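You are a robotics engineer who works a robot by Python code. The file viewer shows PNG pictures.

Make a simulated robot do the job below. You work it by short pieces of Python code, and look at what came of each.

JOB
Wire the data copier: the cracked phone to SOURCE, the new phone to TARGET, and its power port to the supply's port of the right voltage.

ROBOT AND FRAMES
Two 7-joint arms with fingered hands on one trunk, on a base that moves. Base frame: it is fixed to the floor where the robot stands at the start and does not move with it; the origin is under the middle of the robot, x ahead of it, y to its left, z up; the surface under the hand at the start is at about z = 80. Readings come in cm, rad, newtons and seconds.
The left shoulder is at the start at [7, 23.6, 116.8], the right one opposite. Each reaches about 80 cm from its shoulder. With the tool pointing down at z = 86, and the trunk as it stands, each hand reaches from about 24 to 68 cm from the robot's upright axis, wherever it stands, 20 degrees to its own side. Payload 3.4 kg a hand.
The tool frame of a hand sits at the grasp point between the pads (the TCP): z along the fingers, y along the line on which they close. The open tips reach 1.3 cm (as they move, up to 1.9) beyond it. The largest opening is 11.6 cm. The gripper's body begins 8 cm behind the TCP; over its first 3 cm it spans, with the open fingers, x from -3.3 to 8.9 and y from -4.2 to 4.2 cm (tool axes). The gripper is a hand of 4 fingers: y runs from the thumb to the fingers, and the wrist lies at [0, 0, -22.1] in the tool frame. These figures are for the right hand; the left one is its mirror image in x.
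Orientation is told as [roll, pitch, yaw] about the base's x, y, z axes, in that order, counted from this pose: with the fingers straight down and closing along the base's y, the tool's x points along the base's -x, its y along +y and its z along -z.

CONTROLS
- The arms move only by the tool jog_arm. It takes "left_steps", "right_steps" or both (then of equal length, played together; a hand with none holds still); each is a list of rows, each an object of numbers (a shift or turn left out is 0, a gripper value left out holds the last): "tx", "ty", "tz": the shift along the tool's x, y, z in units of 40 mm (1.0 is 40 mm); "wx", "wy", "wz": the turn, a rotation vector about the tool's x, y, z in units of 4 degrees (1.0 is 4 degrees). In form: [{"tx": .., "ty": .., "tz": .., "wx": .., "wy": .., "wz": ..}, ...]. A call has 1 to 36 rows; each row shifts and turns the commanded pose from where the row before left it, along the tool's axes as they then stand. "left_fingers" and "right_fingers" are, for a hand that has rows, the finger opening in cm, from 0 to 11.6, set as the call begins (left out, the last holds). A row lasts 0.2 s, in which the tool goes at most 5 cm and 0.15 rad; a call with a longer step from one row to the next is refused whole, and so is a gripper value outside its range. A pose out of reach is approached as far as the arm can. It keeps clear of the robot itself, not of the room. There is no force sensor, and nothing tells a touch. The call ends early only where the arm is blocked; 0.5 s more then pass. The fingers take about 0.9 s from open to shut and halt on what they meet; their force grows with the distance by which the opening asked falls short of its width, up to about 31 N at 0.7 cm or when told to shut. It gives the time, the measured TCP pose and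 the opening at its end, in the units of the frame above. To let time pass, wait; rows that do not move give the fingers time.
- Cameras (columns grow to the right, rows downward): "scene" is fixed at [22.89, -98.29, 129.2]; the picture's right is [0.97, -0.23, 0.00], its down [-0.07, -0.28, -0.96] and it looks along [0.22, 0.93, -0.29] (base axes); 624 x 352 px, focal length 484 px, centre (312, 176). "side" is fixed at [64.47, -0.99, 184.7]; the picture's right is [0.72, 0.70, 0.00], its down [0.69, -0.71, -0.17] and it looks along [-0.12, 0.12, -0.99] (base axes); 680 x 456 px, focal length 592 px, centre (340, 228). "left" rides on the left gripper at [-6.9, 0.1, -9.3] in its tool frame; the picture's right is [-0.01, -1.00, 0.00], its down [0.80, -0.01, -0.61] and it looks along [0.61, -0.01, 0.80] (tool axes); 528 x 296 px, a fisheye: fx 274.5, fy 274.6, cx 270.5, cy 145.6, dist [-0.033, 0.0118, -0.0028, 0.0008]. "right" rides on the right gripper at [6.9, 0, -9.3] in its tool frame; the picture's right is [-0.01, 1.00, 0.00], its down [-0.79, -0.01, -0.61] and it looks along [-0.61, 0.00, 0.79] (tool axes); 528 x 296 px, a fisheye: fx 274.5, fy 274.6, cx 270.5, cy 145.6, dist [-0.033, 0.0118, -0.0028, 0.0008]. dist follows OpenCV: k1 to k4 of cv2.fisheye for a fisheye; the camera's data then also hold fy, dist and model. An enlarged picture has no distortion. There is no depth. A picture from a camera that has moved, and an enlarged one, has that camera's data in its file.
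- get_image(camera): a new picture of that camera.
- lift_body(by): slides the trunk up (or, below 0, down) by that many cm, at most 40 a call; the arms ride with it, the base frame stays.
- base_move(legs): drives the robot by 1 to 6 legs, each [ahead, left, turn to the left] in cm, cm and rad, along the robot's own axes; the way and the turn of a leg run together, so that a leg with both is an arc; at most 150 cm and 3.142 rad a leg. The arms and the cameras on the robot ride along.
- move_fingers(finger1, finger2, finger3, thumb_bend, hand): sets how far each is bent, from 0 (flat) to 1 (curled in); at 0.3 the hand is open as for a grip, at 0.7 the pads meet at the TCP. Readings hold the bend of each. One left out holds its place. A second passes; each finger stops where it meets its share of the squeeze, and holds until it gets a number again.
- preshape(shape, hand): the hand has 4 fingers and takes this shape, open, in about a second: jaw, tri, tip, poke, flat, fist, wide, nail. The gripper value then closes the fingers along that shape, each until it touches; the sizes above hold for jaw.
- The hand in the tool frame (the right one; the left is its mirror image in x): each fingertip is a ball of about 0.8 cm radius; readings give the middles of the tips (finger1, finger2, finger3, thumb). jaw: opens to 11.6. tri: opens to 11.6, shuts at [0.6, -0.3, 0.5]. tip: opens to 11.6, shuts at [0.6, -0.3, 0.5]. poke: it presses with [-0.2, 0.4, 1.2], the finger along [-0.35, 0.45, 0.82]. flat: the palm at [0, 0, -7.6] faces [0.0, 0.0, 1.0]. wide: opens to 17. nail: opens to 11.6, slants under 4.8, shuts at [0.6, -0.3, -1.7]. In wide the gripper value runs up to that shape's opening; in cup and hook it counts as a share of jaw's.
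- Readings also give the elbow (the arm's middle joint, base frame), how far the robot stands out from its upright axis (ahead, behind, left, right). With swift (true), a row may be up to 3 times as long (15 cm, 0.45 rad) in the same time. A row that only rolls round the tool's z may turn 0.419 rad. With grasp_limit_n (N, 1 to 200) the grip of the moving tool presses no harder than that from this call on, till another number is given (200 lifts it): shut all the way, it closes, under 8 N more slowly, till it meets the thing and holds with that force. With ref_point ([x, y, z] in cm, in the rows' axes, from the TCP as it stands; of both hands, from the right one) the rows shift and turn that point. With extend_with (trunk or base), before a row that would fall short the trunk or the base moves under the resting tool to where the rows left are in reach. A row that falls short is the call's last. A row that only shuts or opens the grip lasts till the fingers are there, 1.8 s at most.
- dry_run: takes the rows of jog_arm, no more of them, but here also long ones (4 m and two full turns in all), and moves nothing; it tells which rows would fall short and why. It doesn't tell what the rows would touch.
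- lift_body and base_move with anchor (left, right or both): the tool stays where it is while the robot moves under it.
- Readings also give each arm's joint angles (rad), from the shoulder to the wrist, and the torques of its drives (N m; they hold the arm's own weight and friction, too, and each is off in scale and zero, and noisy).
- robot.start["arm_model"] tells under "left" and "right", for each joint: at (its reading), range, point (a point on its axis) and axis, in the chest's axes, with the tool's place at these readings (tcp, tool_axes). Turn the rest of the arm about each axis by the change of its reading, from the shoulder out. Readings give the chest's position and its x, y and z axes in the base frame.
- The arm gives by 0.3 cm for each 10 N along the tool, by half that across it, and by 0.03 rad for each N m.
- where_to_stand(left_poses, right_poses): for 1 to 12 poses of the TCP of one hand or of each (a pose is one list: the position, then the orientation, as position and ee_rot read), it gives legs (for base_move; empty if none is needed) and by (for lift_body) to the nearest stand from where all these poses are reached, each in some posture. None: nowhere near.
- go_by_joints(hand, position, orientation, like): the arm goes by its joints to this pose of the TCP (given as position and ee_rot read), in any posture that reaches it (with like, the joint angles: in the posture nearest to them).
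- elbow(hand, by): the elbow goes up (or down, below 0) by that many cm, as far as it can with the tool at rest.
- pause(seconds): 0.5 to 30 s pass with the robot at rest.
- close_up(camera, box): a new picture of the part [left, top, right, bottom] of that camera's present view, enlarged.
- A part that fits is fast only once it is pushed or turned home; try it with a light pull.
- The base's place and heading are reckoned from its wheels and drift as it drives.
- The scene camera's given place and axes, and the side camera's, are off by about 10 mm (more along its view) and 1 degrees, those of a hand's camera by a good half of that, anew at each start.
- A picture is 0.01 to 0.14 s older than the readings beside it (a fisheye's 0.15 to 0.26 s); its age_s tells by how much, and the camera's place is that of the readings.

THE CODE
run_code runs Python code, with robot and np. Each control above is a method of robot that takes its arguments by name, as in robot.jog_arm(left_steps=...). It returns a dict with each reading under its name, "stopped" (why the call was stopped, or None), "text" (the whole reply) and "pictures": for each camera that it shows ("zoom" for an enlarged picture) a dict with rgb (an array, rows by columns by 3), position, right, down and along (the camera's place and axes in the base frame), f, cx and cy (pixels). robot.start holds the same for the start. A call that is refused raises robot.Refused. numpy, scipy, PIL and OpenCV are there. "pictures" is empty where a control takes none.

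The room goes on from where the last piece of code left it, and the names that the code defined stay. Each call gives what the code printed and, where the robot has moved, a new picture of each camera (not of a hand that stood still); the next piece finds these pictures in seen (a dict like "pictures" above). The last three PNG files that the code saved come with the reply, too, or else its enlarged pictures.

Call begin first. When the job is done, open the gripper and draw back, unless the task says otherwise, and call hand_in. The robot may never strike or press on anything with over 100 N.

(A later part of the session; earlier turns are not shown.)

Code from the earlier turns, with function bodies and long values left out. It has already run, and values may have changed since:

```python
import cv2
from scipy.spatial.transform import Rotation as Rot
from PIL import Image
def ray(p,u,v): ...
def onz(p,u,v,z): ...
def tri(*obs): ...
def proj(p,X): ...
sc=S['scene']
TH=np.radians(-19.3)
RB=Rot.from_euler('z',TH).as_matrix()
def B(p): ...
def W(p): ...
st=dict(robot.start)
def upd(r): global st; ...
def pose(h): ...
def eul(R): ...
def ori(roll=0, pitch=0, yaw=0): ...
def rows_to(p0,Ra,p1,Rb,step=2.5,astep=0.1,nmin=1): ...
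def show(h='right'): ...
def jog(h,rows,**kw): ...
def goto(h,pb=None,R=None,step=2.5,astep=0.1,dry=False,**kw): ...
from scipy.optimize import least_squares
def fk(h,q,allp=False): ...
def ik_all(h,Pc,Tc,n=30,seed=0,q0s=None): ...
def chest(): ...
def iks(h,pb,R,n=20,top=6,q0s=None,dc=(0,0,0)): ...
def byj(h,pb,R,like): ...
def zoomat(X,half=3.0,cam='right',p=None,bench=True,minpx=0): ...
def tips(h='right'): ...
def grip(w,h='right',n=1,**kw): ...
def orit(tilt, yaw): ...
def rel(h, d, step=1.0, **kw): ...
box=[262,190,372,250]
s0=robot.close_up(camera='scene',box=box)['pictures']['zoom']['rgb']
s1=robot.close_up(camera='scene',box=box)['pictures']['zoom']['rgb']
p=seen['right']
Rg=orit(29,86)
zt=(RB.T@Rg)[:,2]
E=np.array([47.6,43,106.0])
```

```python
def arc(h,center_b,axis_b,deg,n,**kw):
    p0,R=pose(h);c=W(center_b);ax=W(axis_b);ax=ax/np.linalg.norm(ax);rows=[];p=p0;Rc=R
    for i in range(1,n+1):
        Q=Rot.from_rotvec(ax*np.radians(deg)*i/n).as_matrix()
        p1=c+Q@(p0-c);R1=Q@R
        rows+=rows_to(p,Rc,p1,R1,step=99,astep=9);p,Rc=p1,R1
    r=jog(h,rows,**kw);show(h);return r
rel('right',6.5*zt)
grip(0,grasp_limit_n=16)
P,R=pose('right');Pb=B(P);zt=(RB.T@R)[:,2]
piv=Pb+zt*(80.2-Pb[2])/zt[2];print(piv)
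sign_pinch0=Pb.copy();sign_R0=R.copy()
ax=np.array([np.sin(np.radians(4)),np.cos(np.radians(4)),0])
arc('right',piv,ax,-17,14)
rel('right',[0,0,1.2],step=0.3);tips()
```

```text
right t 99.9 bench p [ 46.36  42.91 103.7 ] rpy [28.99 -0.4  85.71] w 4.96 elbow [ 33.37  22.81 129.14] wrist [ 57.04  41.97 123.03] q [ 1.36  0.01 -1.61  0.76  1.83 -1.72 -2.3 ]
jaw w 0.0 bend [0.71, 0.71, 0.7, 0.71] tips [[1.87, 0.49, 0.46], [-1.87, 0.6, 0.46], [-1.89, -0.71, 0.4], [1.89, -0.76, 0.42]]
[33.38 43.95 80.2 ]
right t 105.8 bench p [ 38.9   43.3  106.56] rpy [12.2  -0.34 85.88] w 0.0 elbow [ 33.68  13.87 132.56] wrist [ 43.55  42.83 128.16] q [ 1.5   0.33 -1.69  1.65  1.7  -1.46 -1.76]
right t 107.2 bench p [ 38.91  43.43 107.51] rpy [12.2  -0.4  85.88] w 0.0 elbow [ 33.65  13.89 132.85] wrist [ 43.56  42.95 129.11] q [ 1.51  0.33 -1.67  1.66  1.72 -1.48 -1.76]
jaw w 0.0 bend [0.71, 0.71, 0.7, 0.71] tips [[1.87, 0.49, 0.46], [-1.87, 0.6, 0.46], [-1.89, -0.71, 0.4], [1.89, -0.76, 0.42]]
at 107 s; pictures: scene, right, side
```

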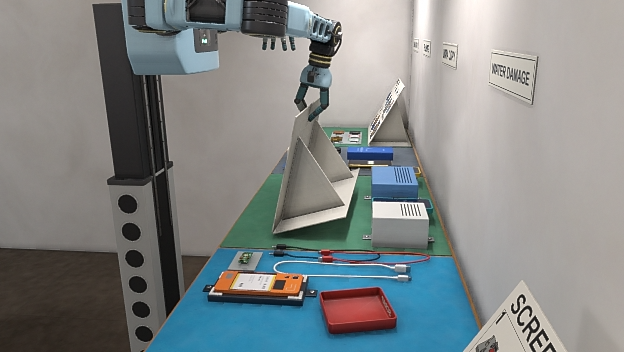

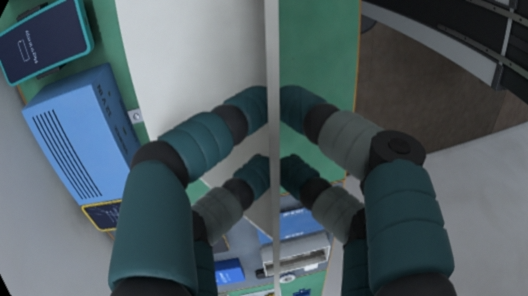

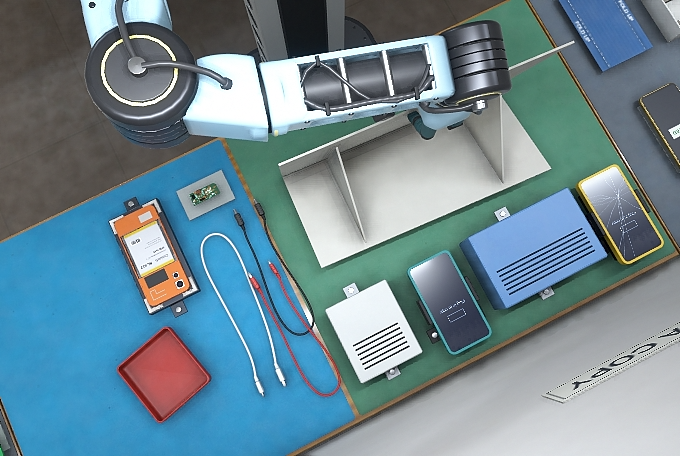

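```python
P,R=pose('right');Pb=B(P)
Rn=Rot.from_euler('z',3.5,degrees=True).as_matrix()@R
goto('right',Pb+[-10.8,0,0.3],Rn,step=0.6,dry=True)
goto('right',Pb+[-10.8,0,0.3],Rn,step=0.6)
robot.pause(seconds=1)
z=robot.close_up(camera='scene',box=[220,150,380,260])
```

```text
every row is in reach
right fingertips at the last pose, as now bent (base frame): [[39.6, 30.1, 107.6], [40.8, 33.7, 107.7], [42.0, 33.3, 107.4], [40.8, 29.7, 107.4]]
right t 111.5 bench p [ 27.95  43.43 107.92] rpy [11.97 -0.11 89.66] w 0.0 elbow [ 33.13  12.85 132.71] wrist [ 32.53  43.36 129.54] q [ 1.5   0.38 -1.68  2.05  1.65 -1.45 -1.47]
at 113 s; pictures: scene, right, side, 132_zoom.png
```

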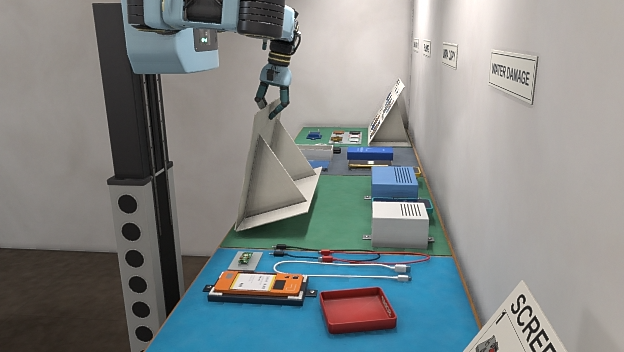

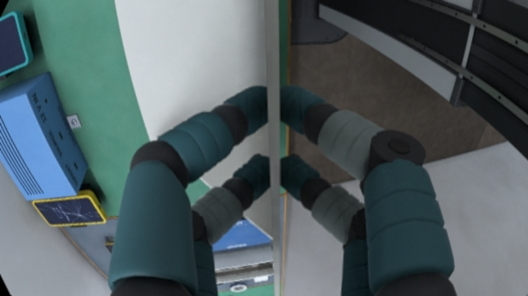

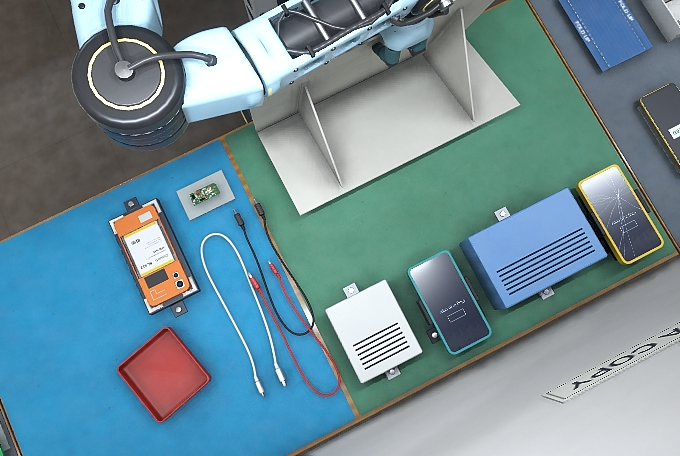

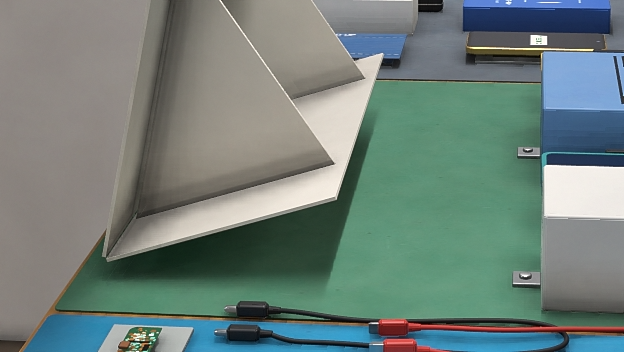

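```python
rel('right',[0,0,-1.45],step=0.3)
P,R=pose('right');Pb=B(P);zt=(RB.T@R)[:,2]
piv=Pb+zt*(80.2-Pb[2])/zt[2];print(piv)
arc('right',piv,[0,1,0],17,16)
z=robot.close_up(camera='scene',box=[220,150,380,260])
```

```text
right t 114.6 bench p [ 27.96  43.26 106.56] rpy [12.09 -0.23 89.66] w 0.0 elbow [ 33.2   12.59 132.34] wrist [ 32.59  43.15 128.17] q [ 1.5   0.38 -1.72  2.05  1.64 -1.42 -1.47]
[22.32 43.4  80.2 ]
right t 118.5 bench p [ 35.54  43.22 103.77] rpy [29.05  0.11 89.6 ] w 0.0 elbow [ 33.28  16.12 129.31] wrist [ 46.27  43.18 123.09] q [ 1.37  0.26 -1.69  1.46  1.87 -1.57 -1.95]
at 118 s; pictures: scene, right, side, 136_zoom.png
```

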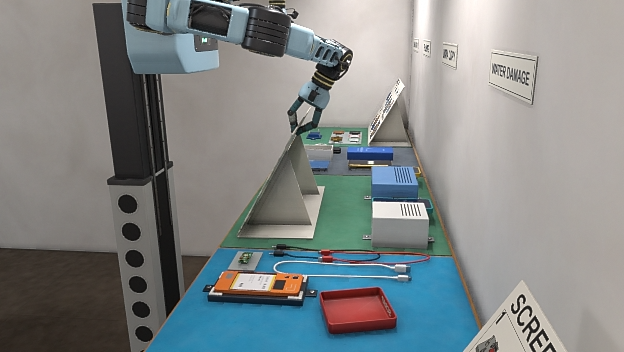

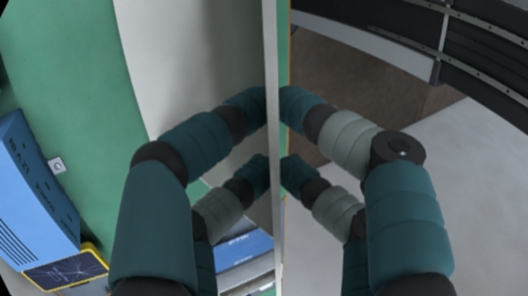

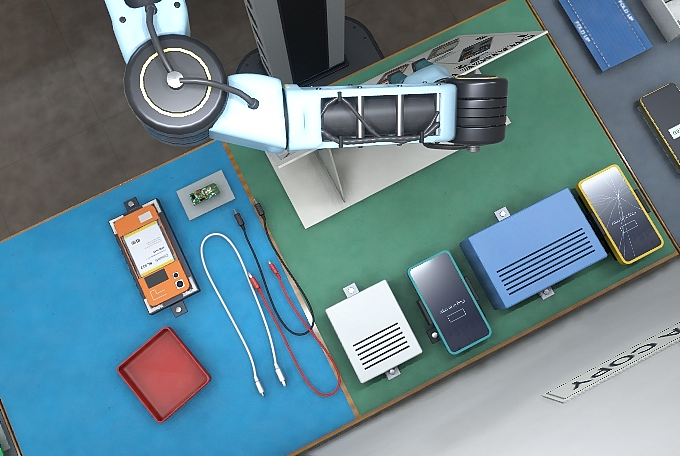

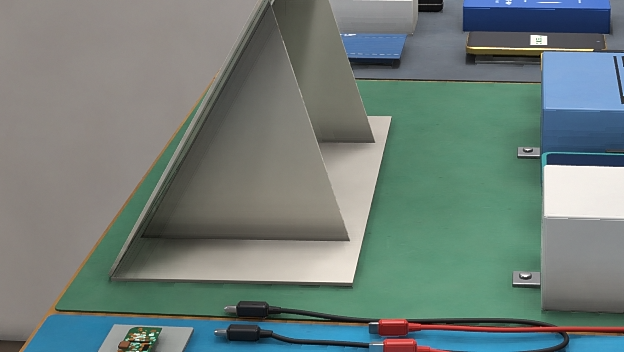

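```python
P,R=pose('right');sign_pinch1=B(P);sign_R1=R.copy();zt=(RB.T@R)[:,2]
grip(5)
rel('right',-8*zt+[0,0,3],step=2)
goto('right',[50,40,116],ori(0,0,0),dry=True)
goto('right',[50,40,116],ori(0,0,0))
upd(robot.base_move(legs=[[7,10,0]]));show()
def basepos(): 
    x=st['robot x, y, heading'];return B([x[0],x[1],0])[:2],np.degrees(x[2]-TH)
print(basepos())
for tgt in ([53.5,55,84],[53.5,72,84],[53.5,38,84],[53.5,22,84]):
    iks('right',tgt,ori(),n=12,top=2)
```

```text
jaw w 5.04 bend [0.53, 0.53, 0.53, 0.52] tips [[1.89, 3.21, 0.54], [-1.83, 3.22, 0.47], [-1.95, -3.38, 0.46], [1.86, -3.31, 0.41]]
right t 121.4 bench p [ 39.29  43.23 113.79] rpy [28.93  0.11 89.6 ] w 5.04 elbow [ 34.02  17.03 134.18] wrist [ 49.98  43.19 133.13] q [ 1.54  0.23 -1.58  1.34  2.01 -1.76 -1.98]
every row is in reach
right fingertips at the last pose, as now bent (base frame): [[59.9, 25.0, 115.5], [63.4, 23.7, 115.5], [61.2, 17.5, 115.5], [57.7, 18.8, 115.6]]
right t 125.4 bench p [ 50.19  39.93 116.01] rpy [ 0.29  0.17 -0.07] w 5.04 elbow [ 33.3   14.3  139.93] wrist [ 50.26  39.82 138.11] q [ 1.77  0.32 -1.74  1.42  1.78 -1.5  -0.49]
right t 127.5 bench p [ 56.83  49.9  116.06] rpy [0.46 0.11 0.11] w 5.04 elbow [ 39.97  24.34 139.63] wrist [ 56.88  49.72 138.16] q [ 1.77  0.32 -1.74  1.42  1.78 -1.5  -0.49]
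(array([ 6.43, 53.42]), np.float64(0.4496885401959167))
target [53.5, 55, 84] wrist [ 53.5  55.  106.1]
   0.36 [ 0.88 -0.04 -1.42  0.81  0.94 -1.23 -0.65] elbow [ 34.6   34.19 117.95]
   0.33 [ 0.77 -0.07 -1.18  0.81  0.71 -1.3  -0.73] elbow [ 33.07  34.79 116.33]
target [53.5, 72, 84] wrist [ 53.5  72.  106.1]
target [53.5, 38, 84] wrist [ 53.5  38.  106.1]
   0.91 [ 0.99  0.51 -1.64  1.26  1.16 -1.1  -0.7 ] elbow [ 34.47  19.34 120.95]
   0.64 [ 0.79  0.5  -1.32  1.26 -2.18  1.24  2.36] elbow [ 32.03  19.65 117.62]
target [53.5, 22, 84] wrist [ 53.5  22.  106.1]
   0.53 [ 1.23  0.79 -2.04  1.26  1.53 -0.83 -1.02] elbow [ 33.02  12.69 126.72]
   0.05 [ 0.37 -0.17  0.52  1.26  2.81  1.52  1.15] elbow [ 25.59  33.46 110.52]
at 127 s; pictures: scene, right, left, side
```

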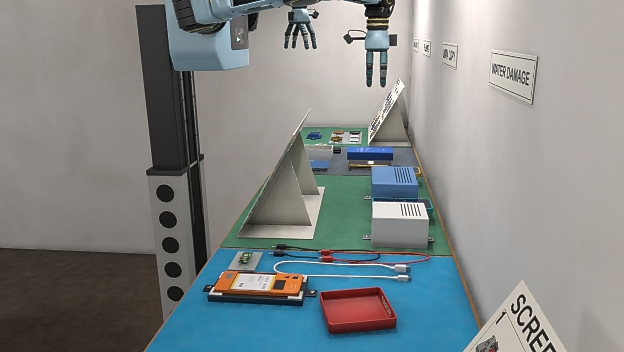

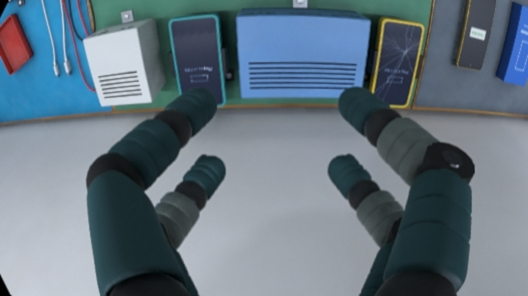

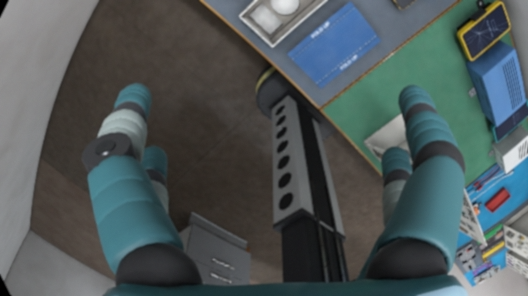

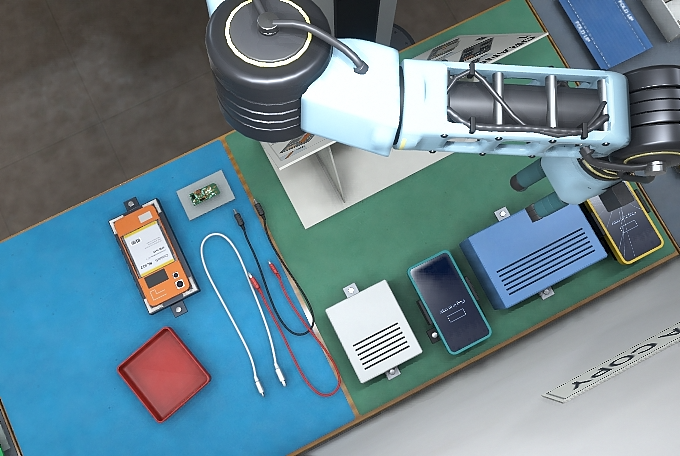

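```python
SIGN=dict(a=36.9,z=106.2,b0=21,b1=65.5)
def segd(p0,p1,q0,q1):
    t=np.linspace(0,1,41)[:,None];P=p0+(p1-p0)*t
    d=q1-q0;s=np.clip((P-q0)@d/(d@d),0,1)[:,None]
    return np.min(np.linalg.norm(P-(q0+s*d),axis=1))
def clear(h='right'):
    P,R=pose(h);el=B(st[h+'_elbow']);wr=B(P-22.1*R[:,2]);pa=B(P-9*R[:,2])
    q0=np.array([SIGN['a'],SIGN['b0'],SIGN['z']]);q1=np.array([SIGN['a'],SIGN['b1'],SIGN['z']])
    print('to sign top: forearm axis %.1f  hand axis %.1f'%(segd(el,wr,q0,q1),segd(wr,pa,q0,q1)))
grip(9)
goto('right',[51,54,104],ori());clear()
goto('right',[51,54,91],ori());clear()
p=robot.get_image(camera='right')['pictures']['right']
z=zoomat([57.5,55,84],10,p=p)
Image.fromarray(z['rgb'][::-1,::-1]).save('a.png')
```

```text
jaw w 8.98 bend [0.39, 0.39, 0.39, 0.39] tips [[1.9, 5.19, 0.53], [-1.89, 5.33, 0.48], [-1.91, -5.3, 0.56], [1.79, -5.37, 0.54]]
right t 130.4 bench p [ 50.84  53.96 104.21] rpy [0.23 0.11 0.05] w 8.98 elbow [ 40.93  26.21 134.99] wrist [ 50.89  53.87 126.31] q [ 1.58  0.25 -1.86  1.57  1.58 -1.28 -0.25]
to sign top: forearm axis 24.5  hand axis 15.6
right t 132.2 bench p [51.21 53.93 90.94] rpy [0.   0.   0.11] w 8.98 elbow [ 40.23  29.13 127.7 ] wrist [ 51.21  53.93 113.04] q [ 1.33  0.13 -1.98  1.3   1.44 -1.08 -0.32]
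to sign top: forearm axis 15.6  hand axis 14.3
at 132 s; pictures: scene, right, side, a.png
```

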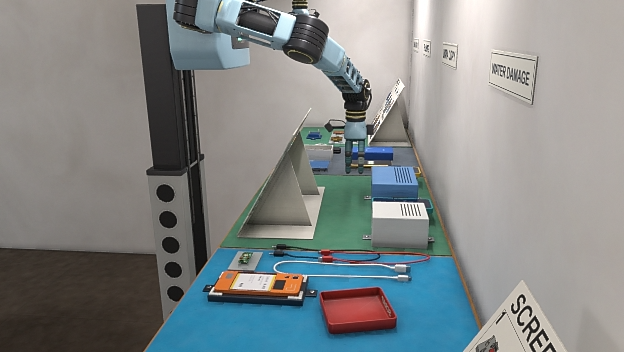

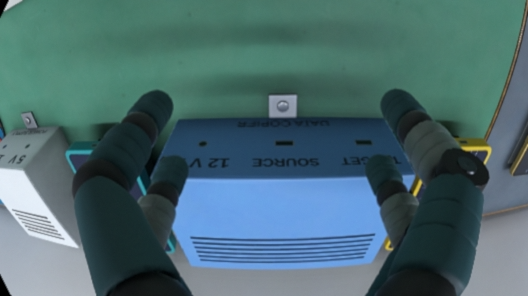

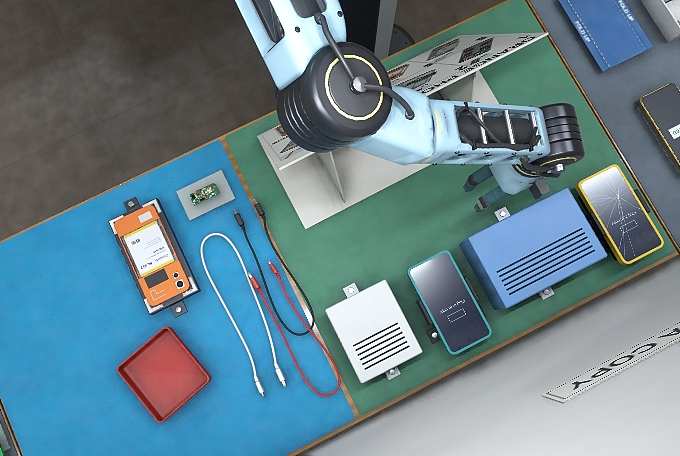

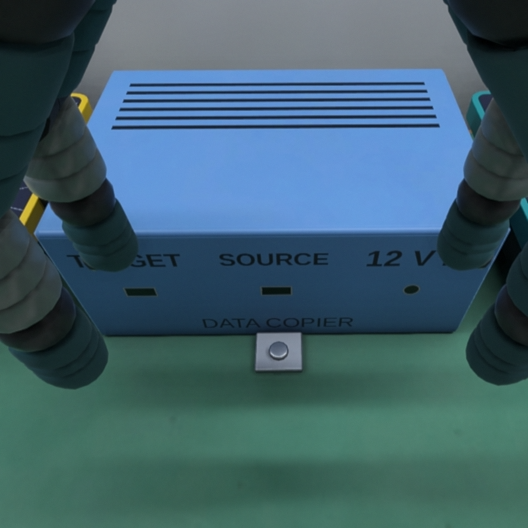

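```python
def zoompx(u,v,hw=44,cam='right',hh=None):
    Wd,H={'right':(528,296),'left':(528,296),'scene':(624,352),'side':(680,456)}[cam]
    hh=hh or hw
    u=int(round(min(max(u,hw),Wd-hw)));v=int(round(min(max(v,hh),H-hh)))
    return robot.close_up(camera=cam,box=[u-hw,v-hh,u+hw,v+hh])['pictures']['zoom']
zs=[zoompx(u,v,22) for u,v in [(203,144),(284,143),(364,143),(283,106)]]
for z in zs: print(z['rgb'].shape,z['f'],z['cx'],z['cy'])
Image.fromarray(np.vstack([np.hstack([z['rgb'] for z in zs[:2]]),np.hstack([z['rgb'] for z in zs[2:]])])).save('a.png')
for u,v in [(203,144),(284,143),(364,143)]: print(B(onz(p,u-5,v,84)))
```

```text
(528, 528, 3) 1969.7 763.7 276.2
(528, 528, 3) 1969.7 165.8 282.8
(528, 528, 3) 1969.7 -444.0 283.8
(528, 528, 3) 1969.7 171.5 553.5
[56.37 48.39 84.  ]
[56.33 54.51 84.  ]
[56.38 60.66 84.  ]
at 132 s; pictures: a.png
```

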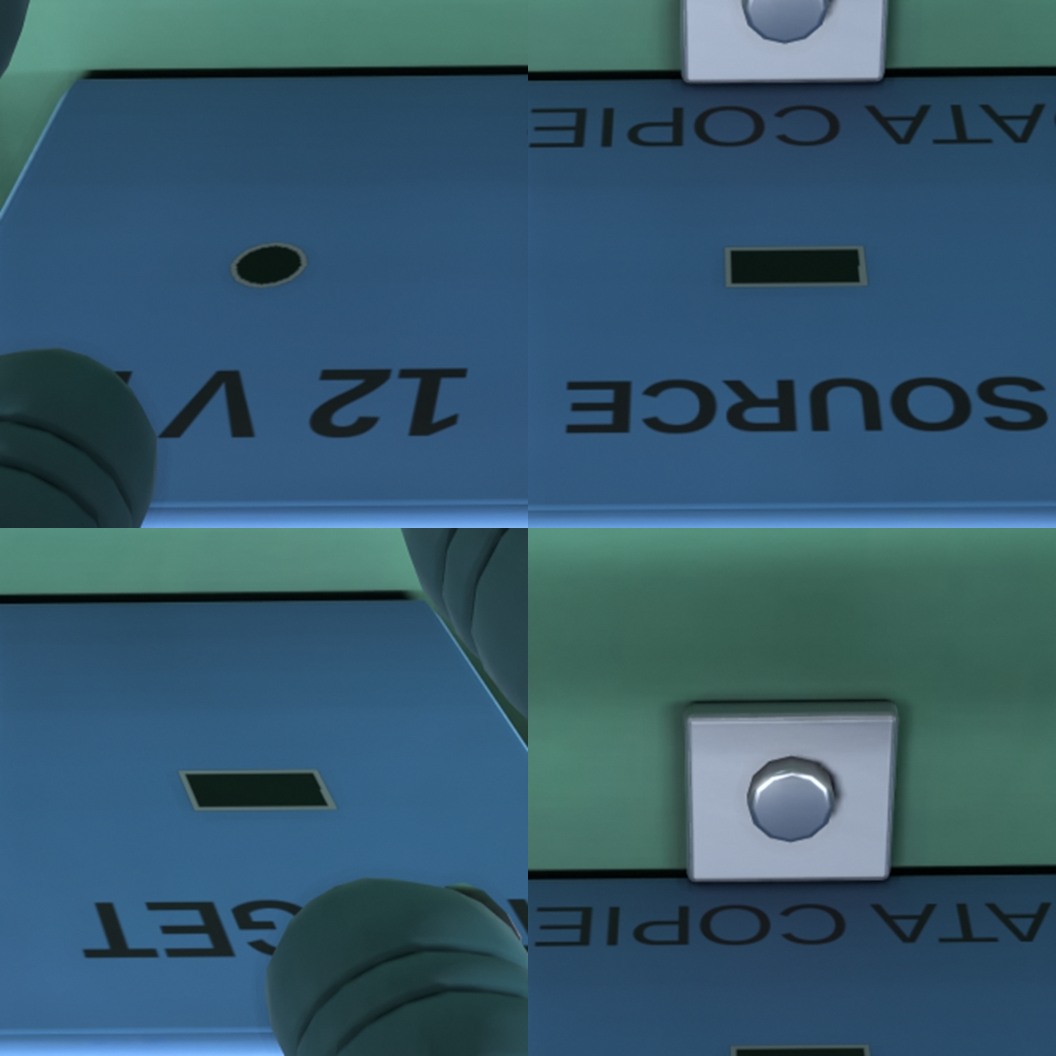

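```python
from scipy import ndimage as ndi
def blob(z,uv=None,rmax=150):
    im=z['rgb'].astype(float);Bc=ndi.gaussian_filter(im[...,2],1.0)
    if uv is None: uv=(im.shape[1]/2,im.shape[0]/2)
    bg=np.median(Bc)
    m=(Bc<0.5*bg)&(ndi.gaussian_filter(im[...,1]-im[...,2],1.5)>0)
    m=ndi.binary_opening(m,iterations=2)
    lab,n=ndi.label(m);best=None
    for i in range(1,n+1):
        ys,xs=np.nonzero(lab==i)
        if len(xs)<400 or len(xs)>9000: continue
        if len(xs)/cv2.contourArea(cv2.convexHull(np.c_[xs,ys].astype(np.int32)))<0.9: continue
        d=np.hypot(xs.mean()-uv[0],ys.mean()-uv[1])
        if d<rmax and (best is None or d<best[0]): best=(d,xs.mean()+0.5,ys.mean()+0.5,len(xs))
    return best
for z in zs[:3]: print(blob(z))
PTS=dict(pw=np.array([56.37,48.39,84.]),src=np.array([56.33,54.51,84.]),tgt=np.array([56.38,60.66,84.]))
OBS=[]
def collect():
    p=robot.get_image(camera='right')['pictures']['right'];P,R=pose('right');out=[]
    for k,X in PTS.items():
        u,v=proj(p,W(X));u+=5
        if not(30<u<498 and 10<v<286): continue
        z=zoompx(u,v,36)
        e=proj(z,W(X))+[35,0]
        b=blob(z,e,100)
        if b: OBS.append((k,{a:z[a] for a in z if a!='rgb'},b[1],b[2],P,R));out.append((k,round(b[0]),b[3]))
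    print(out)
collect()
poses=[([54,54,98],(0,0,0)),([50,49,96],(0,0,20)),([50,60,96],(0,0,-20)),([52,58,92],(0,-10,-30)),([52,50,92],(0,-10,30)),([52,54,93],(15,0,0)),([52,54,93],(-15,0,0)),([53,54,91],(0,10,0)),([51,54,87],(0,0,0))]
for pb,o in poses:
    goto('right',pb,ori(*o));clear();collect()
```

```text
(np.float64(4.369003885184999), np.float64(268.822440087146), np.float64(265.13616557734207), 1836)
(np.float64(3.2932555445769656), np.float64(267.06173285198554), np.float64(266.56955475330926), 4155)
(np.float64(8.596469727908431), np.float64(256.2460087082728), np.float64(262.0977261731979), 4134)
[('pw', 1, 1612), ('src', 5, 4170), ('tgt', 3, 3168)]
right t 133.7 bench p [54.03 53.85 97.92] rpy [-0.4  -0.11 -0.3 ] w 8.98 elbow [ 41.1   28.63 131.38] wrist [ 53.98  54.01 120.02] q [ 1.47  0.16 -1.91  1.33  1.55 -1.2  -0.37]
to sign top: forearm axis 21.7  hand axis 17.1
[('pw', 21, 554), ('tgt', 17, 1120)]
right t 135.1 bench p [49.88 48.99 96.  ] rpy [ 0.34 -0.06 20.04] w 8.98 elbow [ 39.91  23.14 131.36] wrist [ 49.91  48.86 118.1 ] q [ 1.49  0.35 -2.    1.62  1.46 -1.12 -0.61]
to sign top: forearm axis 17.6  hand axis 13.0
[('pw', 21, 1011), ('src', 22, 1900), ('tgt', 17, 1306)]
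right t 137.0 bench p [49.93 60.14 96.09] rpy [ -0.17   0.11 -19.89] w 8.98 elbow [ 40.31  33.07 129.71] wrist [ 49.99  60.19 118.19] q [ 1.41 -0.01 -1.91  1.28  1.51 -1.2   0.11]
to sign top: forearm axis 17.8  hand axis 13.1
[('pw', 7, 604), ('src', 9, 1904), ('tgt', 15, 2314)]
right t 138.1 bench p [52.02 58.1  92.05] rpy [  0.11 -10.31 -30.15] w 8.98 elbow [ 39.82  34.25 128.04] wrist [ 48.58  60.05 113.79] q [ 1.37 -0.05 -2.02  1.24  1.32 -1.15  0.39]
to sign top: forearm axis 13.9  hand axis 12.7
[('pw', 14, 996), ('src', 18, 3465), ('tgt', 15, 3917)]
right t 140.9 bench p [52.04 50.01 91.74] rpy [-0.11 -9.91 30.3 ] w 8.98 elbow [ 40.03  24.43 131.7 ] wrist [ 48.73  48.13 113.51] q [ 1.5   0.3  -2.17  1.59  1.3  -0.84 -0.64]
to sign top: forearm axis 13.9  hand axis 12.8
[('pw', 16, 1832), ('src', 10, 3286), ('tgt', 2, 1978)]
right t 142.8 bench p [52.05 53.92 93.11] rpy [15.3  -0.11 -0.18] w 8.98 elbow [ 39.78  23.94 129.07] wrist [ 51.99  48.09 114.43] q [ 1.39  0.33 -1.99  1.45  1.56 -0.83 -0.43]
to sign top: forearm axis 16.9  hand axis 15.1
[('pw', 6, 1262), ('src', 10, 3168), ('tgt', 6, 2414)]
right t 144.8 bench p [52.01 53.89 92.93] rpy [-15.24   0.29  -0.24] w 8.98 elbow [ 40.17  35.5  129.05] wrist [ 52.14  59.7  114.25] q [ 1.42 -0.11 -2.1   1.08  1.59 -1.3  -0.32]
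to sign top: forearm axis 16.9  hand axis 15.2
[('pw', 16, 1212), ('src', 20, 3108), ('tgt', 18, 2210)]
right t 146.2 bench p [53.04 54.01 91.04] rpy [0.23 9.91 0.56] w 8.98 elbow [ 39.7   32.67 126.81] wrist [ 56.85  53.96 112.81] q [ 1.32  0.01 -1.98  0.96  1.74 -1.19 -0.64]
to sign top: forearm axis 17.7  hand axis 18.5
[('pw', 27, 1210), ('tgt', 18, 2379)]
right t 147.1 bench p [50.91 54.08 87.06] rpy [-0.23  0.06 -0.18] w 8.98 elbow [ 39.69  31.4  126.44] wrist [ 50.93  54.17 109.16] q [ 1.32  0.04 -2.13  1.18  1.53 -0.96 -0.34]
to sign top: forearm axis 13.4  hand axis 14.0
[('pw', 14, 2209), ('src', 15, 6508)]
at 147 s; pictures: scene, right, side, 200_zoom.png, 201_zoom.png, 202_zoom.png
```

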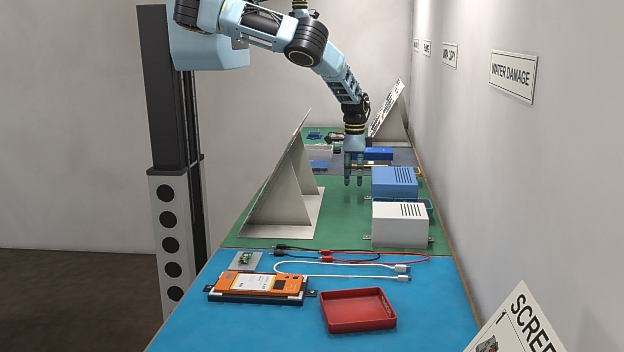

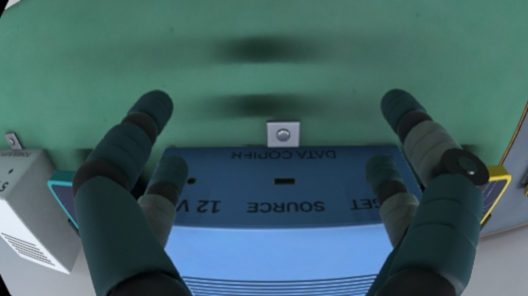

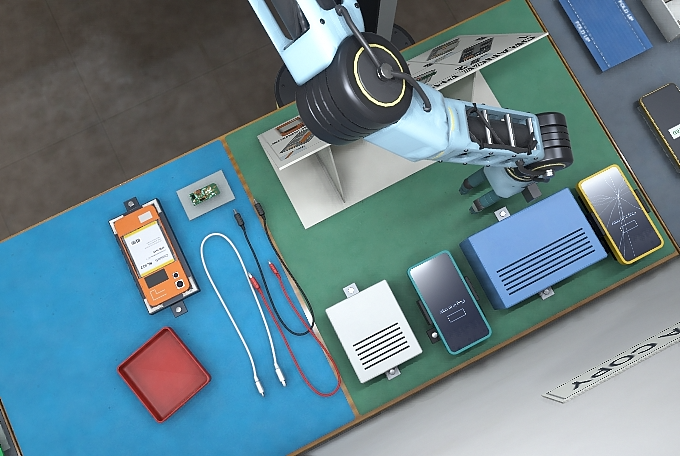

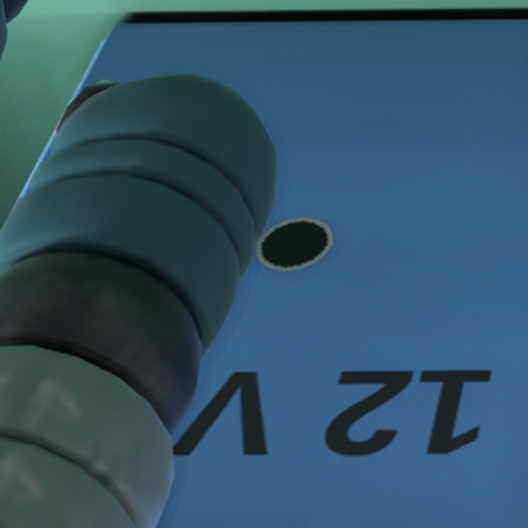

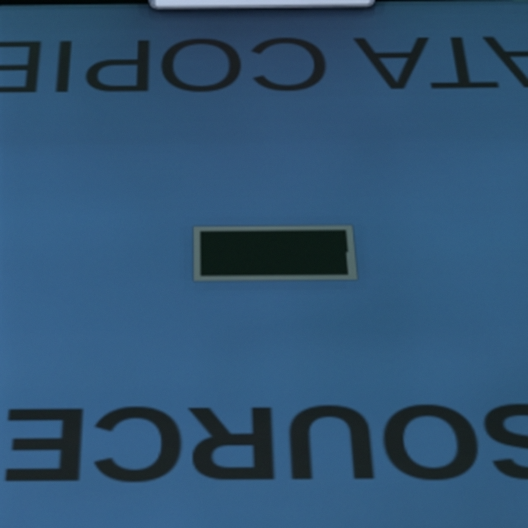

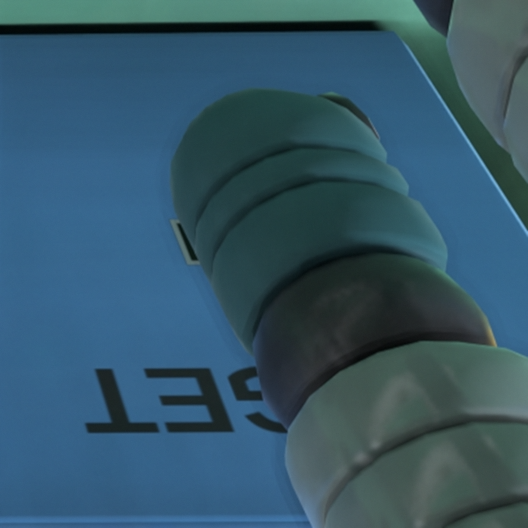

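```python
CAL={'right':np.zeros(6),'left':np.zeros(6)}
def fix(z,x=None,h='right'):
    x=CAL[h] if x is None else x
    C=np.c_[z['right'],z['down'],z['along']]
    u,_,vt=np.linalg.svd(C);C=u@vt
    C2=C@Rot.from_rotvec(x[3:]).as_matrix()
    o=dict(z);o['position']=np.array(z['position'])+C@x[:3];o['right'],o['down'],o['along']=C2.T
    return o
keys=list(PTS)
views=[];
for o in OBS:
    if not views or np.abs(views[-1]-o[4]).max()>1e-6: views.append(o[4])
vid=[int(np.argmin([np.abs(v-o[4]).max() for v in views])) for o in OBS]
def res(x):
    r=[];nv=len(views)
    for o,j in zip(OBS,vid):
        X=W(x[6+3*keys.index(o[0]):][:3])
        dv=x[15+6*j:21+6*j]
        z=fix(o[1],x[:6]);Q=Rot.from_rotvec(dv[3:]).as_matrix()
        z['position']=o[4]+Q@(z['position']-o[4])+dv[:3]
        for k in('right','down','along'): z[k]=Q@z[k]
        r+=list((proj(z,X)-[o[2],o[3]])/1.0)
    r+=list(x[:3]/0.5)+list(x[3:6]/0.01)
    d=x[15:].reshape(-1,6);r+=list((d[:,:3]/0.08).ravel())+list((d[:,3:]/0.003).ravel())
    return np.array(r)
x0=np.r_[np.zeros(6),np.concatenate([PTS[k] for k in keys]),np.zeros(6*len(views))]
s=least_squares(res,x0)
cov=np.linalg.inv(s.jac.T@s.jac);sg=np.sqrt(np.diag(cov))
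print(s.cost*2,len(OBS)*2)
print('cam',s.x[:3],np.degrees(s.x[3:6]),'+-',sg[:3],np.degrees(sg[3:6]))
print(s.x[6:15].reshape(3,3),sg[6:15]);print(s.x[15:].reshape(-1,6)*[1,1,1,57,57,57])
CAL['right']=s.x[:6].copy()
for i,k in enumerate(keys): PTS[k]=s.x[6+3*i:9+3*i].copy()
# check against the fingertips
p=fix(seen['right']);P,R=pose('right');im=cv2.resize(p['rgb'],None,fx=2,fy=2)
for t in [[1.9,5.3,.5],[-1.9,5.3,.5],[-1.9,-5.3,.5],[1.9,-5.3,.5]]:
    X=P+R@t;u,v=proj(p,X);cv2.circle(im,(int(2*u),int(2*v)),int(2*274.5*0.8/np.linalg.norm(X-p['position'])),(255,0,0),1)
Image.fromarray(im).save('a.png')
```

```text
41.659365999806354 54
cam [-0.42 -0.4  -0.61] [-0.35  0.04 -0.2 ] +- [0.17 0.17 0.19] [0.23 0.31 0.42]
[[56.32 48.26 83.78]
 [56.31 54.59 83.75]
 [56.29 60.94 83.73]] [0.11 0.12 0.19 0.1  0.12 0.18 0.11 0.12 0.19]
[[ 0.13 -0.01 -0.04 -0.02 -0.05 -0.03]
 [-0.03  0.03  0.02  0.08  0.01 -0.1 ]
 [-0.09  0.02 -0.06  0.12  0.09 -0.05]
 [ 0.02 -0.09 -0.05 -0.26  0.06  0.32]
 [-0.    0.11 -0.01  0.06  0.01 -0.01]
 [ 0.   -0.01  0.03  0.09 -0.05 -0.21]
 [ 0.06  0.03  0.02 -0.05 -0.02  0.1 ]
 [-0.09  0.07  0.11  0.11  0.    0.04]
 [-0.05 -0.13 -0.03 -0.1   0.04 -0.05]
 [ 0.05 -0.03 -0.01 -0.01 -0.01  0.02]]
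at 147 s; pictures: a.png
```

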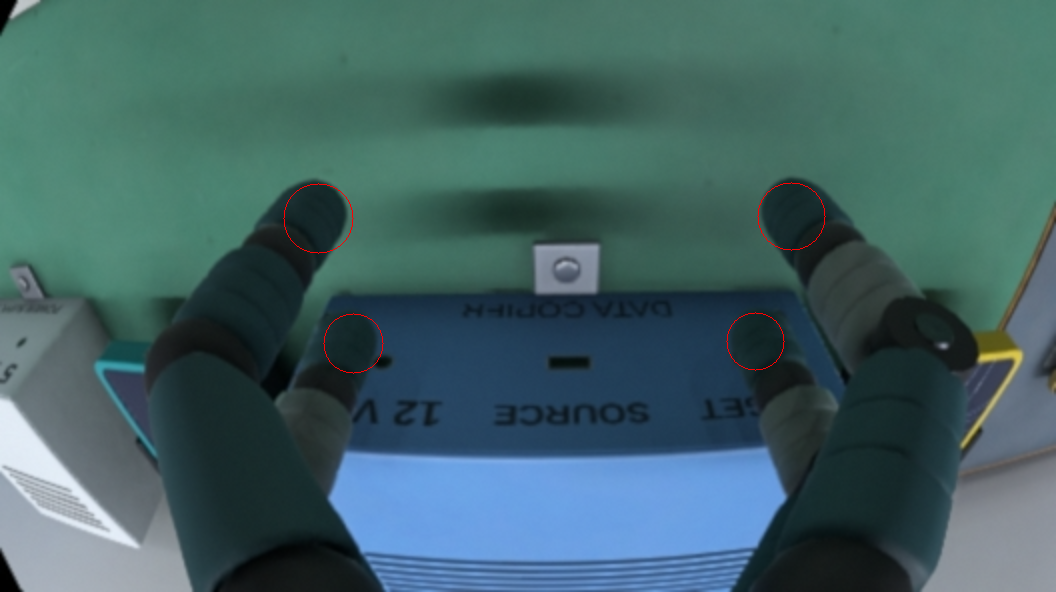

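```python
P,R=pose('right');ims=[];TZ=[]
print(st['right_fingertips'])
for t in [[1.9,5.3,.5],[-1.9,5.3,.5],[-1.9,-5.3,.5],[1.9,-5.3,.5]]:
    X=P+R@t;u,v=proj(p,X);z0=zoompx(u,v,36);z=fix(z0);TZ.append((z0,t))
    im=np.clip(z['rgb']*1.6,0,255).astype('uint8').copy()
    d=X-z['position'];dn=d/np.linalg.norm(d);e1=np.cross(dn,[0,0,1]);e1/=np.linalg.norm(e1);e2=np.cross(dn,e1)
    for a in np.linspace(0,6.28,60):
        q=proj(z,X+0.8*(np.cos(a)*e1+np.sin(a)*e2));cv2.circle(im,(int(q[0]),int(q[1])),1,(255,0,0),-1)
    ims.append(im)
Image.fromarray(np.vstack([np.hstack([ims[3],ims[0]]),np.hstack([ims[2],ims[1]])])).save('a.png')
z=zoompx(285,181,36)
Image.fromarray(cv2.resize(np.clip(z['rgb'][200:330,160:380]*2.0,0,255).astype('uint8'),None,fx=4,fy=4,interpolation=cv2.INTER_CUBIC)).save('b.png')
```

```text
[[1.9, 5.19, 0.53], [-1.89, 5.33, 0.48], [-1.91, -5.3, 0.56], [1.79, -5.37, 0.54]]
at 147 s; pictures: a.png, b.png
```

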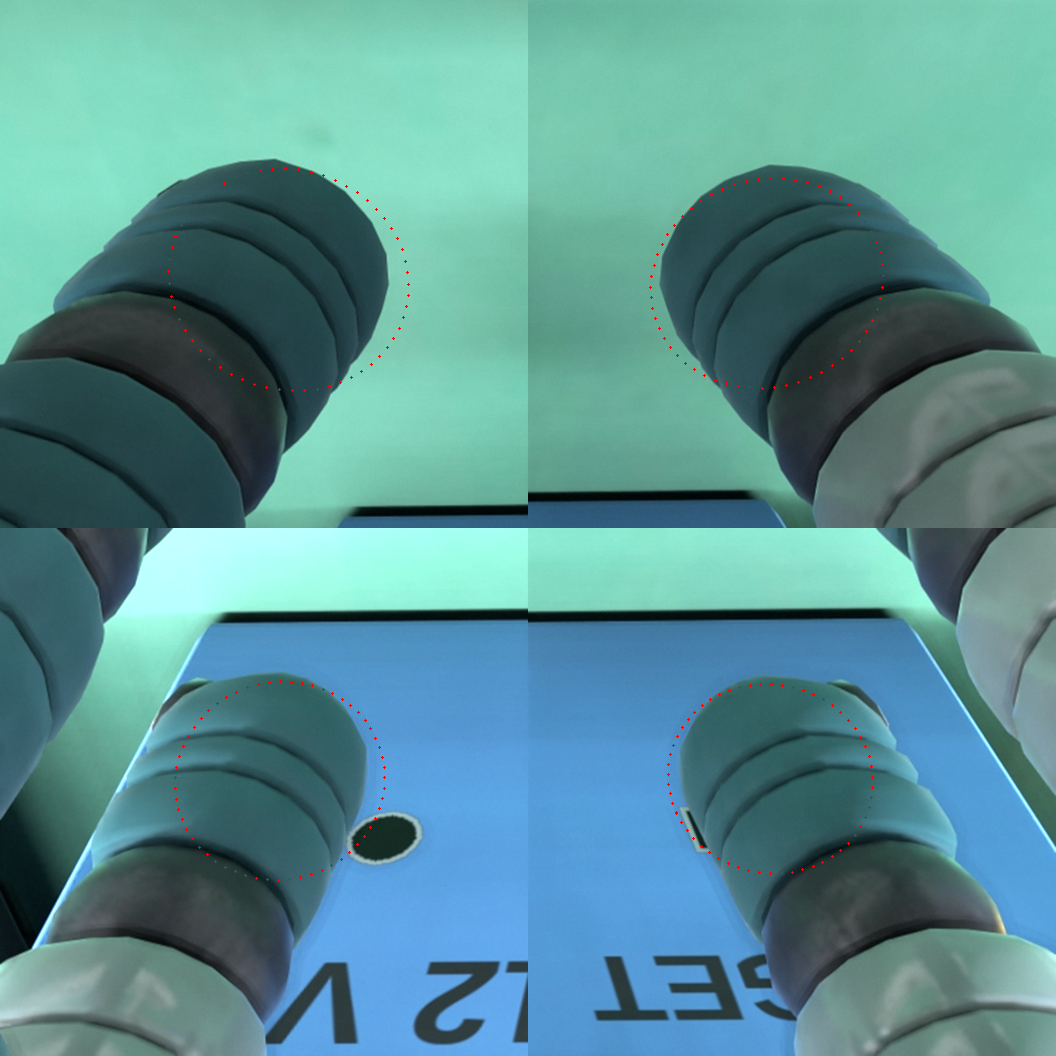

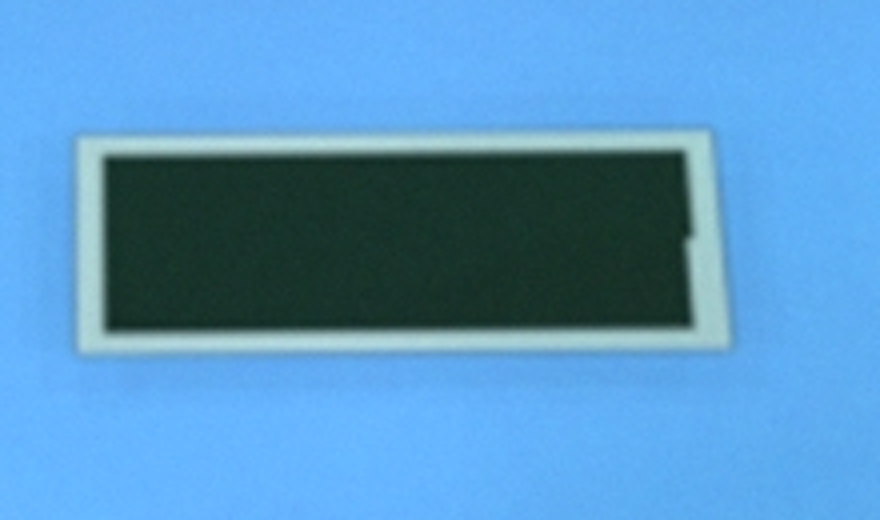

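```python
TO=[]
for (z0,t),d in zip(TZ,[(6,-13),(7,-7),(-13,-6),(-14,-9)]):
    X=P+R@t;TO.append((z0,X,proj(fix(z0),X)+d))
def res2(x):
    r=list(res(x))
    for z0,X,uv in TO: r+=list((proj(fix(z0,x[:6]),X)-uv)/5)
    return np.array(r)
s=least_squares(res2,s.x)
cov=np.linalg.inv(s.jac.T@s.jac);sg=np.sqrt(np.diag(cov))
print(s.cost*2,'cam',s.x[:3],np.degrees(s.x[3:6]),'+-',sg[:3],np.degrees(sg[3:6]));print(s.x[6:15].reshape(3,3))
CAL['right']=s.x[:6].copy()
for i,k in enumerate(keys): PTS[k]=s.x[6+3*i:9+3*i].copy()
def cam(h='right'): return fix(robot.get_image(camera=h)['pictures'][h],h=h)
def zat(X,hw=36,h='right',p=None):
    p=p or cam(h);u,v=proj(p,W(X));return fix(zoompx(u,v,hw,h),h=h)
def sheet(zs,name='a.png',cols=2,gain=1.0,flip=False):
    ims=[np.clip((z['rgb'] if isinstance(z,dict) else z)*gain,0,255).astype('uint8') for z in zs]
    if flip: ims=[i[::-1,::-1] for i in ims]
    H=max(i.shape[0] for i in ims);Wd=max(i.shape[1] for i in ims)
    ims=[np.pad(i,((0,H-i.shape[0]),(0,Wd-i.shape[1]),(0,0))) for i in ims]
    while len(ims)%cols: ims.append(np.zeros_like(ims[0]))
    Image.fromarray(np.vstack([np.hstack(ims[i:i+cols]) for i in range(0,len(ims),cols)])).save(name)
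goto('right',[51,54,92],ori())
goto('right',[51,62,92],ori(0,0,35));clear()
za=zat([56.3,72,83.8])
goto('right',[51,38,92],ori());clear()
zb=zat([56.3,38,83.8])
sheet([za,zb])
```

```text
43.313773104642465 cam [-0.38 -0.33 -0.45] [-0.31 -0.01 -0.1 ] +- [0.07 0.05 0.04] [0.22 0.27 0.18]
[[56.38 48.31 83.8 ]
 [56.38 54.61 83.77]
 [56.37 60.92 83.75]]
right t 148.2 bench p [50.98 53.98 91.98] rpy [-0.06  0.11 -0.24] w 8.98 elbow [ 40.61  29.61 129.71] wrist [ 51.03  54.01 114.08] q [ 1.43  0.11 -2.08  1.34  1.54 -1.03 -0.29]
right t 150.2 bench p [50.95 61.85 91.94] rpy [ 0.17  0.11 35.  ] w 8.98 elbow [ 38.91  37.16 127.94] wrist [ 51.03  61.82 114.04] q [ 1.35 -0.15 -2.02  1.03  1.59 -1.1  -0.95]
to sign top: forearm axis 15.8  hand axis 14.1
right t 152.8 bench p [51.05 38.12 92.07] rpy [ 0.34 -0.29 -0.01] w 8.98 elbow [ 37.77  16.97 132.46] wrist [ 50.94  37.98 114.17] q [ 1.54  0.59 -2.19  1.66  1.46 -0.94 -0.44]
to sign top: forearm axis 16.1  hand axis 14.1
at 153 s; pictures: scene, right, side, a.png
```

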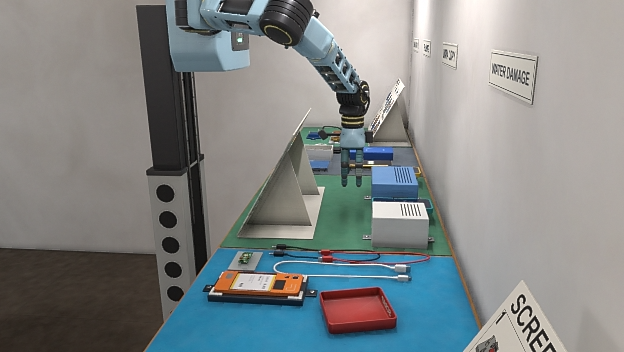

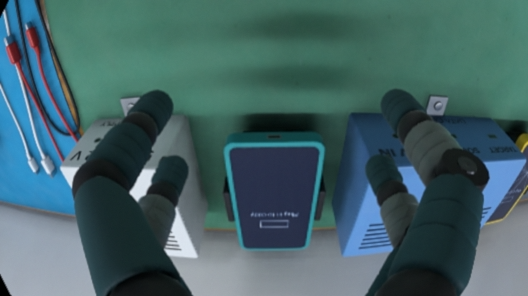

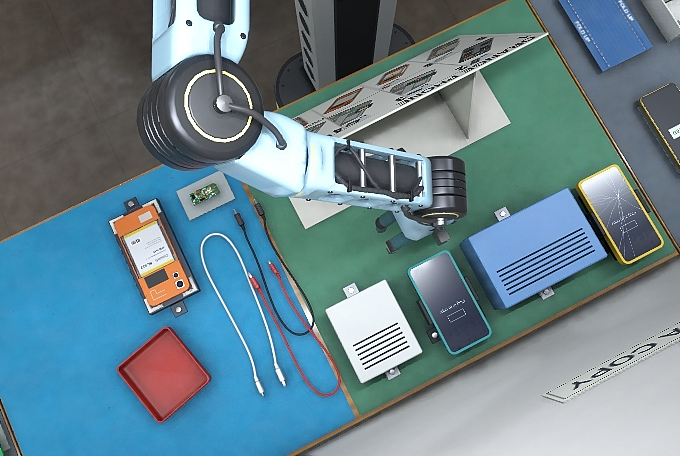

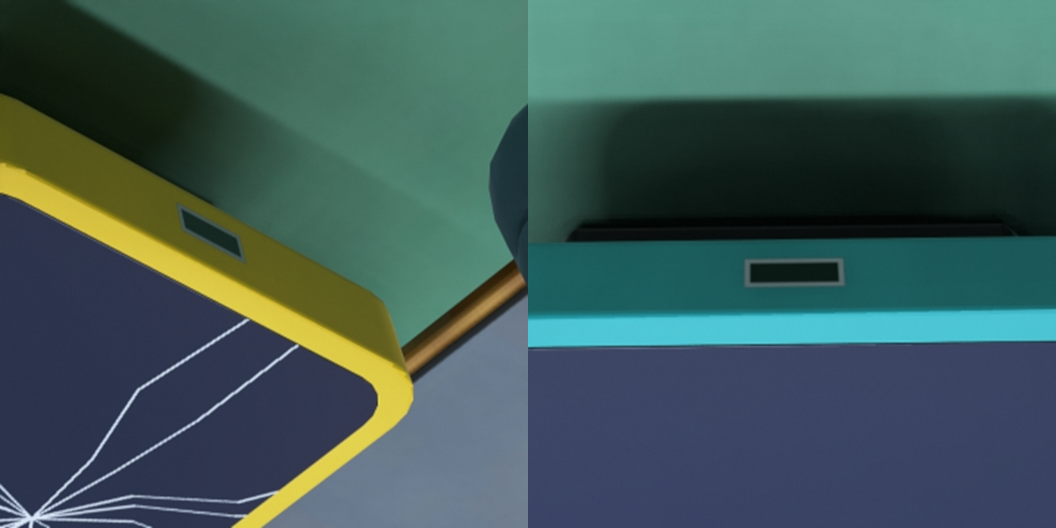

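```python
def ona(p,u,v,a):
    o,d=ray(p,u,v);o=B(o);d=B(d);return o+d*(a-o[0])/d[0]
def onb(p,u,v,b):
    o,d=ray(p,u,v);o=B(o);d=B(d);return o+d*(b-o[1])/d[1]
def onzb(p,u,v,z): return B(onz(p,u,v,z))
print([ona(za,*uv,56.4) for uv in [(178,203),(236,236),(244,262),(186,230)]])
print([ona(zb,*uv,56.4) for uv in [(217,260),(316,258),(316,285),(217,287)]])
print('column front',onb(sc,204,200,53+8),onb(sc,204,200,53-8),'chest front/bottom',onb(sc,249,68,53),onb(sc,249,68,38))
goto('right',[50,36,112],ori())
upd(robot.base_move(legs=[[5,-30,0]]));show();print(basepos())
iks('right',[61,7,81.5],ori(),n=10,top=2);
```

```text
[array([56.4 , 70.85, 83.48]), array([56.4 , 71.89, 83.51]), array([56.4 , 71.92, 83.98]), array([56.4 , 70.89, 83.97])]
[array([56.4 , 37.46, 83.55]), array([56.4 , 38.56, 83.53]), array([56.4 , 38.54, 84.04]), array([56.4 , 37.46, 84.06])]
column front [ 3.15 61.   75.55] [ 8.73 45.   81.42] chest front/bottom [ 21.8   53.   118.93] [ 25.3   38.   120.04]
right t 155.1 bench p [ 49.96  35.89 112.07] rpy [-0.23 -0.11  0.05] w 8.98 elbow [ 32.9   11.44 140.99] wrist [ 49.91  35.98 134.17] q [ 1.94  0.84 -2.01  1.97  1.73 -1.33 -0.51]
right t 157.7 bench p [ 55.06   7.07 111.97] rpy [-0.11 -0.11  0.22] w 8.98 elbow [ 38.03 -17.45 141.01] wrist [ 55.01   7.12 134.07] q [ 1.94  0.84 -2.01  1.97  1.73 -1.33 -0.51]
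(array([10.84, 24.51]), np.float64(0.7361674377613285))
target [61, 7, 81.5] wrist [ 61.    7.  103.6]
   0.71 [ 0.98  0.44 -1.66  1.04 -1.9   1.02  2.29] elbow [ 40.14  -7.82 120.22]
   0.01 [ 0.4  -0.23  0.19  1.04  2.85  1.41  1.54] elbow [ 31.49   7.04 111.3 ]
at 158 s; pictures: scene, right, left, side
```

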